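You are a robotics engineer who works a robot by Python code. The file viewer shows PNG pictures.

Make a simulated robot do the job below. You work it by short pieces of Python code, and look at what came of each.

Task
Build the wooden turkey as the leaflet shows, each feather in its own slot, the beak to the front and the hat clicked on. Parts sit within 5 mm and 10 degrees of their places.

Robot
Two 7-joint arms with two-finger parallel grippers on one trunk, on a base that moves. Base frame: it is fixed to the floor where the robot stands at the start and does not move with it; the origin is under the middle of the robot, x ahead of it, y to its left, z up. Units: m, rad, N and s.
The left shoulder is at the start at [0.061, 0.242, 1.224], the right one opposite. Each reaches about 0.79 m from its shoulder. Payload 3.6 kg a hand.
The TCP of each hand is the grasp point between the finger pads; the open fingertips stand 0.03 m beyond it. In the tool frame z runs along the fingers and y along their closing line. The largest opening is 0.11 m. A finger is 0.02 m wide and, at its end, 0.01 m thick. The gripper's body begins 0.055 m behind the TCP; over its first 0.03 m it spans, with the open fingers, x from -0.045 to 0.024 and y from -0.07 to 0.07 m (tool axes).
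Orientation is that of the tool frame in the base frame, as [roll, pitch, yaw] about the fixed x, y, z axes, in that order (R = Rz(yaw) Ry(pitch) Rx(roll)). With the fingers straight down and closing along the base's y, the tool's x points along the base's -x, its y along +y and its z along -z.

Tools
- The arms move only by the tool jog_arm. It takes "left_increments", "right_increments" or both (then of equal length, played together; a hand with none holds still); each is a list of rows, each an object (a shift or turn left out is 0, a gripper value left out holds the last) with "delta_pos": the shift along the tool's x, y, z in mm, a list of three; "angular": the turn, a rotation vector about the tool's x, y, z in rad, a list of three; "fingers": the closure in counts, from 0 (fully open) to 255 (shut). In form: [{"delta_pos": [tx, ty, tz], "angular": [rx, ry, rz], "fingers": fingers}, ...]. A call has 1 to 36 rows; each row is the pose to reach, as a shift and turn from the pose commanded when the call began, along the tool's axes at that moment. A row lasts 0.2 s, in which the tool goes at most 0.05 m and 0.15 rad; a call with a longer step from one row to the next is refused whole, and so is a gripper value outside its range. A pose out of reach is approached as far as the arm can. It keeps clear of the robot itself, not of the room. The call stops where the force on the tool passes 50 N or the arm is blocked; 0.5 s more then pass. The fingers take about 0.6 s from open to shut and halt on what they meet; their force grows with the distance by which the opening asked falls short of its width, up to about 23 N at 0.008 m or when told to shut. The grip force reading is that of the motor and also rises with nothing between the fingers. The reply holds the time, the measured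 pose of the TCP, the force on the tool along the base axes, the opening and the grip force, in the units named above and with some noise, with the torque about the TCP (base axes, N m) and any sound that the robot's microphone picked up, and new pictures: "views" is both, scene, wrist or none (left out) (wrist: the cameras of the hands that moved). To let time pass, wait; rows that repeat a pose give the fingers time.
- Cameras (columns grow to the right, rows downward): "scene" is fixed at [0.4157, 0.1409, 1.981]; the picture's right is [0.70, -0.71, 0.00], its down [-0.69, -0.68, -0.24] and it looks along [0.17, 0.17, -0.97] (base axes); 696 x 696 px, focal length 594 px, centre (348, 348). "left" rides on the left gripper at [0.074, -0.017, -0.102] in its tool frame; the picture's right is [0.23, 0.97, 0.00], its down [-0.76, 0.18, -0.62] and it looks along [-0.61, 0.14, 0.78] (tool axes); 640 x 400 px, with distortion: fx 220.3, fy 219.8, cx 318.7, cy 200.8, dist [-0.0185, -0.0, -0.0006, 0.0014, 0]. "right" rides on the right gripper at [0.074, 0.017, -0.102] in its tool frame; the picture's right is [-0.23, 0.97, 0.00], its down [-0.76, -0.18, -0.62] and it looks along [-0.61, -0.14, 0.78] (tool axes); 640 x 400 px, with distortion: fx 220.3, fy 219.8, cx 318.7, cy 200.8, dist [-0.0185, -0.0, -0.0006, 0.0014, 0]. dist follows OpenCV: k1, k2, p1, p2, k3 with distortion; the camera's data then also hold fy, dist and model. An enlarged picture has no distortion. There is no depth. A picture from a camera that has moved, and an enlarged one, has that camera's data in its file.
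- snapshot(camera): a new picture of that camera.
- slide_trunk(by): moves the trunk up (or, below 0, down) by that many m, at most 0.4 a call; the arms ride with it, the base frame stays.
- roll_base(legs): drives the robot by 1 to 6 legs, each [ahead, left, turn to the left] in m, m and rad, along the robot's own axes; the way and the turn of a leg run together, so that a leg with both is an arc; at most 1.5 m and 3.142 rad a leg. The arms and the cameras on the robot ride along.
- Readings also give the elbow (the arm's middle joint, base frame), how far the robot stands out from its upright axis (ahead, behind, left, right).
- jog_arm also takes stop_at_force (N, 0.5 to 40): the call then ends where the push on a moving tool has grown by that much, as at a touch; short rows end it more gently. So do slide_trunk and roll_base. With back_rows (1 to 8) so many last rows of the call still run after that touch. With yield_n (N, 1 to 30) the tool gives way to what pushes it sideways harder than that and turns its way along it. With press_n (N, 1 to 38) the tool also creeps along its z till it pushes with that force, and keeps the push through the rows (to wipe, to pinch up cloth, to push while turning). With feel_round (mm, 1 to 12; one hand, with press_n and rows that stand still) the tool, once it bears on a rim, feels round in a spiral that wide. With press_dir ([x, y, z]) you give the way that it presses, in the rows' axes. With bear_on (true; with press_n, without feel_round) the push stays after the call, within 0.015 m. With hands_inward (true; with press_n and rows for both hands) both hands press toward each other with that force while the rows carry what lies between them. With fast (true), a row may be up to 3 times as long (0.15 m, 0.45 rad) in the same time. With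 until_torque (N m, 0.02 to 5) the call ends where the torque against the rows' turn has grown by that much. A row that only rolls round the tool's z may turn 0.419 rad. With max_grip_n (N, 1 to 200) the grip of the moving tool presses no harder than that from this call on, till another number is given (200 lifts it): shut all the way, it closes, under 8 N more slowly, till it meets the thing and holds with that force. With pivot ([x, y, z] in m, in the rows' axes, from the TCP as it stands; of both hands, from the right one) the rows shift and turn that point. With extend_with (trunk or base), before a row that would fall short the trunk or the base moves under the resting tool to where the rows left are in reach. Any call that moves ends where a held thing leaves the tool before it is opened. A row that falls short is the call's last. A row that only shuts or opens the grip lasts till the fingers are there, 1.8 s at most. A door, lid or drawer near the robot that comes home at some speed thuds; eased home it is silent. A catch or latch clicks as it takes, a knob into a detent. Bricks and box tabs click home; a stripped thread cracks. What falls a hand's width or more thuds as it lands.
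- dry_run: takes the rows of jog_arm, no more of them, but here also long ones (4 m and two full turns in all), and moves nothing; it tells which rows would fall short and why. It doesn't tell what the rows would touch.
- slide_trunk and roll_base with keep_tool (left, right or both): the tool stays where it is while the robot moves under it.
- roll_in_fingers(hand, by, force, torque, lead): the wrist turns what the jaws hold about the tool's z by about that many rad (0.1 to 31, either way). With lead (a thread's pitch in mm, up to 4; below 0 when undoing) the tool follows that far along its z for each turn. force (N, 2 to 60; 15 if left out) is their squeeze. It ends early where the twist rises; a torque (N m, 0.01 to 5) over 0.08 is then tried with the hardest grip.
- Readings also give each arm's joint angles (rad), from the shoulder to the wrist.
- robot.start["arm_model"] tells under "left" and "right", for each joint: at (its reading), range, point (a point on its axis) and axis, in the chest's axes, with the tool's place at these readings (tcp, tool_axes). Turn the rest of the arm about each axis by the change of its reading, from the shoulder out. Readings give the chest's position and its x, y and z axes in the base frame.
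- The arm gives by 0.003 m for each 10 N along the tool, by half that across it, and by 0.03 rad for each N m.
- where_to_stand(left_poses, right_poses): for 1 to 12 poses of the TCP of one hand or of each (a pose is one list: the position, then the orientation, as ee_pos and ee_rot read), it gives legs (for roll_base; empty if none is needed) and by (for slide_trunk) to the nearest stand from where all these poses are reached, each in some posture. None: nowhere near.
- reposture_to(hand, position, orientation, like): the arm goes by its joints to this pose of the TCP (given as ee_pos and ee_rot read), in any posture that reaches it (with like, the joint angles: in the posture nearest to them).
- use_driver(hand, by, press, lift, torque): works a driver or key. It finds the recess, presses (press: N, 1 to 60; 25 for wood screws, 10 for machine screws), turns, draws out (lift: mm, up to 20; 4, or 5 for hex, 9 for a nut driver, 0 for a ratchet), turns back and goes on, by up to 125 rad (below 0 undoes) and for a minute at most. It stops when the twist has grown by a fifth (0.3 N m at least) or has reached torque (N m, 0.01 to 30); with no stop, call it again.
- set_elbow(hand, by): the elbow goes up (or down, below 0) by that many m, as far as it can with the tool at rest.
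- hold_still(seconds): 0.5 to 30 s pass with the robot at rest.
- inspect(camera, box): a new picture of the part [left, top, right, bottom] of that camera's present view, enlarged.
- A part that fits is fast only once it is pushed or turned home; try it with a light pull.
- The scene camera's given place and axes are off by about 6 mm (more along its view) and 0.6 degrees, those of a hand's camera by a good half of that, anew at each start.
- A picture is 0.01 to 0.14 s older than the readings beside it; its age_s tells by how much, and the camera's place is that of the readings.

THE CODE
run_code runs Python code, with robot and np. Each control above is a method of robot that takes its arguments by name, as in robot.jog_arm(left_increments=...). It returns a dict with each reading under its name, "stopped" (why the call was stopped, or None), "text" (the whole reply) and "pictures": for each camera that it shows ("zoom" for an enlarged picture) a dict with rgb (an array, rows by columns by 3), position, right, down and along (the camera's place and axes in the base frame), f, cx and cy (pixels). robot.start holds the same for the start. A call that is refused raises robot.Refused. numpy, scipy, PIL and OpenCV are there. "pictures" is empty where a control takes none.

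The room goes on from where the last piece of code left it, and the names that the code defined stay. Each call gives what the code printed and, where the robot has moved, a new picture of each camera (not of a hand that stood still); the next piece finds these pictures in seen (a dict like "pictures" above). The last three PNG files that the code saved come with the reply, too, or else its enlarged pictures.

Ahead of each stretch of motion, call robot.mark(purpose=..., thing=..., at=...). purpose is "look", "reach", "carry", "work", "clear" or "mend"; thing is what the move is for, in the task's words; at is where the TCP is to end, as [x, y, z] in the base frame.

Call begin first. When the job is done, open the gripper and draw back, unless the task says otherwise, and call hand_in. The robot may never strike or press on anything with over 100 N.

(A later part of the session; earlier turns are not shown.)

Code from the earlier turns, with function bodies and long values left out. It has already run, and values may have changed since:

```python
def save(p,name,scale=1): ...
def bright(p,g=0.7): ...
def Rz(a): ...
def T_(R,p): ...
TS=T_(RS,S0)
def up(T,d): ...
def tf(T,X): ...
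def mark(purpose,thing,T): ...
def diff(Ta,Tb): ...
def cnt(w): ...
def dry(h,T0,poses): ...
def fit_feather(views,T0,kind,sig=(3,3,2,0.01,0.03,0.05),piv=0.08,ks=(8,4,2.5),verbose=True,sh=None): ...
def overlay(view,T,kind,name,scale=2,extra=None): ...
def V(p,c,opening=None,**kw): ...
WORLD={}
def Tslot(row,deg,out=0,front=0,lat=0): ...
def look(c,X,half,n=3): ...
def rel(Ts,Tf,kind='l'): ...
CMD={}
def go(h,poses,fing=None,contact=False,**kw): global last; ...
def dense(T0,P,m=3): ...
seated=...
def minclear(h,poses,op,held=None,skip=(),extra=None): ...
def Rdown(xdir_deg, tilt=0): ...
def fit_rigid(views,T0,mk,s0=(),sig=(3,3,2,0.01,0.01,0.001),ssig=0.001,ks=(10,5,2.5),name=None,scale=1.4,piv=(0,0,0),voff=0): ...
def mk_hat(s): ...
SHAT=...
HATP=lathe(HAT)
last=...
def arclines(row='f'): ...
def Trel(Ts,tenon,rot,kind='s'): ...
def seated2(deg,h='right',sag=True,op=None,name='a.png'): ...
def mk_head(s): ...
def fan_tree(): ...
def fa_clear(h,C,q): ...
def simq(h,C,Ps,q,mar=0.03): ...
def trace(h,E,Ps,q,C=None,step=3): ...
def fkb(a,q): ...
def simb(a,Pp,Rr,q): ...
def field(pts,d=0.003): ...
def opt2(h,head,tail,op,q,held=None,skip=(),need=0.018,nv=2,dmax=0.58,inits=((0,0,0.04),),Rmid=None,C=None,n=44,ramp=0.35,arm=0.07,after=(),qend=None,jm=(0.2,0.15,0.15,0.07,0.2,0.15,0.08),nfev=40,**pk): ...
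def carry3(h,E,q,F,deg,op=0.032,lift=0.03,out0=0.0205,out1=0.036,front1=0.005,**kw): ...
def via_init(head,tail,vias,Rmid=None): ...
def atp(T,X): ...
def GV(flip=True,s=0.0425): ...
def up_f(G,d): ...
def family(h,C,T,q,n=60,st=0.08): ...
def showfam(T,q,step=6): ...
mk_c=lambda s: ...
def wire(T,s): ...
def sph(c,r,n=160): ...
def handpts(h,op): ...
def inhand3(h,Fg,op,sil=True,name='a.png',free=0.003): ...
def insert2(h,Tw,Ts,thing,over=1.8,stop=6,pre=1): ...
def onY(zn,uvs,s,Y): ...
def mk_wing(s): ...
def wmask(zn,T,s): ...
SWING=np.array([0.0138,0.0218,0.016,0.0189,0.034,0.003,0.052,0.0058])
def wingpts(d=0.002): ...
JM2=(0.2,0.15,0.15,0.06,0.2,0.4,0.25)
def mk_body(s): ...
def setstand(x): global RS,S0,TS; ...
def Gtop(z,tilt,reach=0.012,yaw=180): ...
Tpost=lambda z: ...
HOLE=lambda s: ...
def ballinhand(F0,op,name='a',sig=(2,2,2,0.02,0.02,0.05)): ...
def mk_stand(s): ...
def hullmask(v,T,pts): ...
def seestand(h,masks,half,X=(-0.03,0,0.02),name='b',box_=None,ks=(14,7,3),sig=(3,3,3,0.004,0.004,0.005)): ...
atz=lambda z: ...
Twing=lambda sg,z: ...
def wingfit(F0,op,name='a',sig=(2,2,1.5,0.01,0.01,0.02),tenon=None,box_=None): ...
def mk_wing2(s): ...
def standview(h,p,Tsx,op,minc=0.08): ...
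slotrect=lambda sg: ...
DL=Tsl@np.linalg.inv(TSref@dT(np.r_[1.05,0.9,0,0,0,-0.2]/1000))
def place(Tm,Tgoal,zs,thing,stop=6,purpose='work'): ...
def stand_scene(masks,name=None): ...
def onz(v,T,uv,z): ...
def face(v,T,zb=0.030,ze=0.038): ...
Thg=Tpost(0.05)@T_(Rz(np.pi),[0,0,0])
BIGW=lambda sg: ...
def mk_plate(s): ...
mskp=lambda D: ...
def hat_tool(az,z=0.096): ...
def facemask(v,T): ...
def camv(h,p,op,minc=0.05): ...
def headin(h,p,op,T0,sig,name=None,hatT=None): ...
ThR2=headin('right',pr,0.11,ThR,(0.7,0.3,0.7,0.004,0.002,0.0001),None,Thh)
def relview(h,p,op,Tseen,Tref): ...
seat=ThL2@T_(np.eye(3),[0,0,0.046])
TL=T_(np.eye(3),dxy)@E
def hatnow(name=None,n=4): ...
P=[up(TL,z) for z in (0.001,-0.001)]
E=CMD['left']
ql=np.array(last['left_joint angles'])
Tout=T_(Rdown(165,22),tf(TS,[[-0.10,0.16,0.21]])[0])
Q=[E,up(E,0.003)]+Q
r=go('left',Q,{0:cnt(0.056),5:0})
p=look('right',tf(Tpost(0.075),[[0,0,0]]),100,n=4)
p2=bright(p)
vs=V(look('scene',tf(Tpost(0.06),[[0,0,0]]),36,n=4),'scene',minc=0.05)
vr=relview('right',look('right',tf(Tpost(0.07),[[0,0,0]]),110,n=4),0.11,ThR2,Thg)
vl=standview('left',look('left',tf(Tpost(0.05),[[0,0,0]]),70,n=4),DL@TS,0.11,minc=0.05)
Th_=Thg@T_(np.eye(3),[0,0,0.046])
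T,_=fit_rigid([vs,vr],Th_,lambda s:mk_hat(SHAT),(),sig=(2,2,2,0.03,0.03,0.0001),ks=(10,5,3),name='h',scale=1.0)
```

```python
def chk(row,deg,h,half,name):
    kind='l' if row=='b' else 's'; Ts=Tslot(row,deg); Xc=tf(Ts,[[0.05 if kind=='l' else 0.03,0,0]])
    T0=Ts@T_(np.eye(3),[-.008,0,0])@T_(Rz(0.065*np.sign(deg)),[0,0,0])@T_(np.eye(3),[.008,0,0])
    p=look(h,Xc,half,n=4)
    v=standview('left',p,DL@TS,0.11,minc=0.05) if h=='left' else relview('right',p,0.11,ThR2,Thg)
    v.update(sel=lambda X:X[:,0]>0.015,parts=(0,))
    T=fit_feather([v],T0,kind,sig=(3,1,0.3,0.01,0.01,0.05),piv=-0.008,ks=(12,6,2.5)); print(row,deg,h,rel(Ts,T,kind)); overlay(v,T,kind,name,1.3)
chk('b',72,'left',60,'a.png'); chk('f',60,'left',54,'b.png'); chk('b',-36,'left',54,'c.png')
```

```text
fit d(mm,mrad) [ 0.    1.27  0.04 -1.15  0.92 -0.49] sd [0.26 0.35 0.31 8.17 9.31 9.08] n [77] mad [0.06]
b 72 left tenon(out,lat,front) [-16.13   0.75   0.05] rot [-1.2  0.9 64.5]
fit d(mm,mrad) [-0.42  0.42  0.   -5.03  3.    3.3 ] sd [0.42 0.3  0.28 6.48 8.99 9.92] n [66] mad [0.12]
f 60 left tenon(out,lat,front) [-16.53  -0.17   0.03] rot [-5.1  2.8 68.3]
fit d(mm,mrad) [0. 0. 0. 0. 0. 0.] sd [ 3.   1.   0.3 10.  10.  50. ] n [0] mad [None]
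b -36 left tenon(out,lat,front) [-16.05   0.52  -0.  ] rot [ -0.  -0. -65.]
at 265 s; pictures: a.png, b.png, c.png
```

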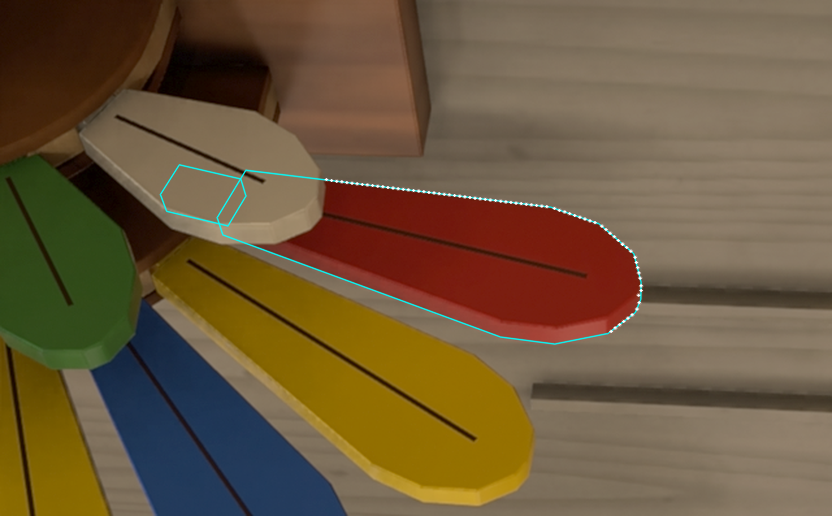

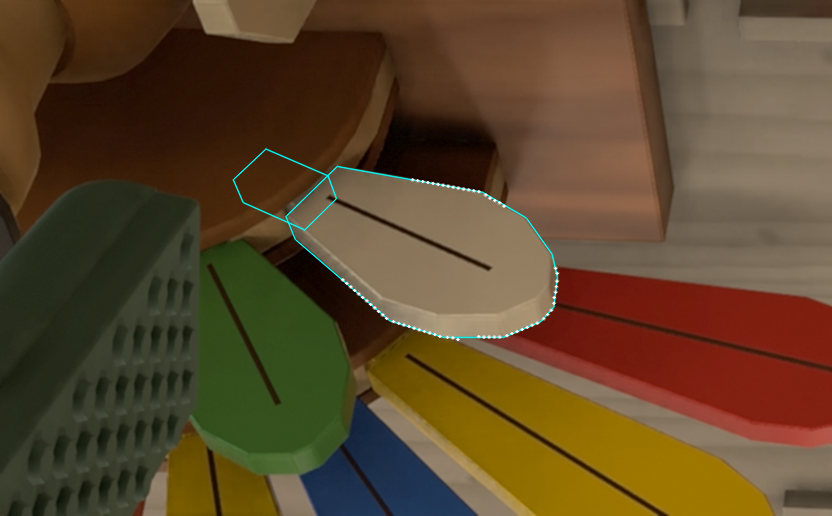

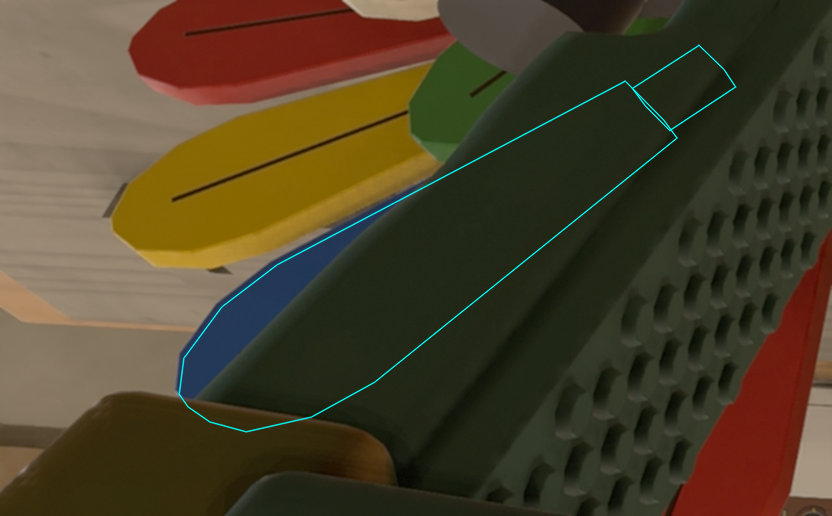

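Request:
hand_in()

```text
Handed in.
```

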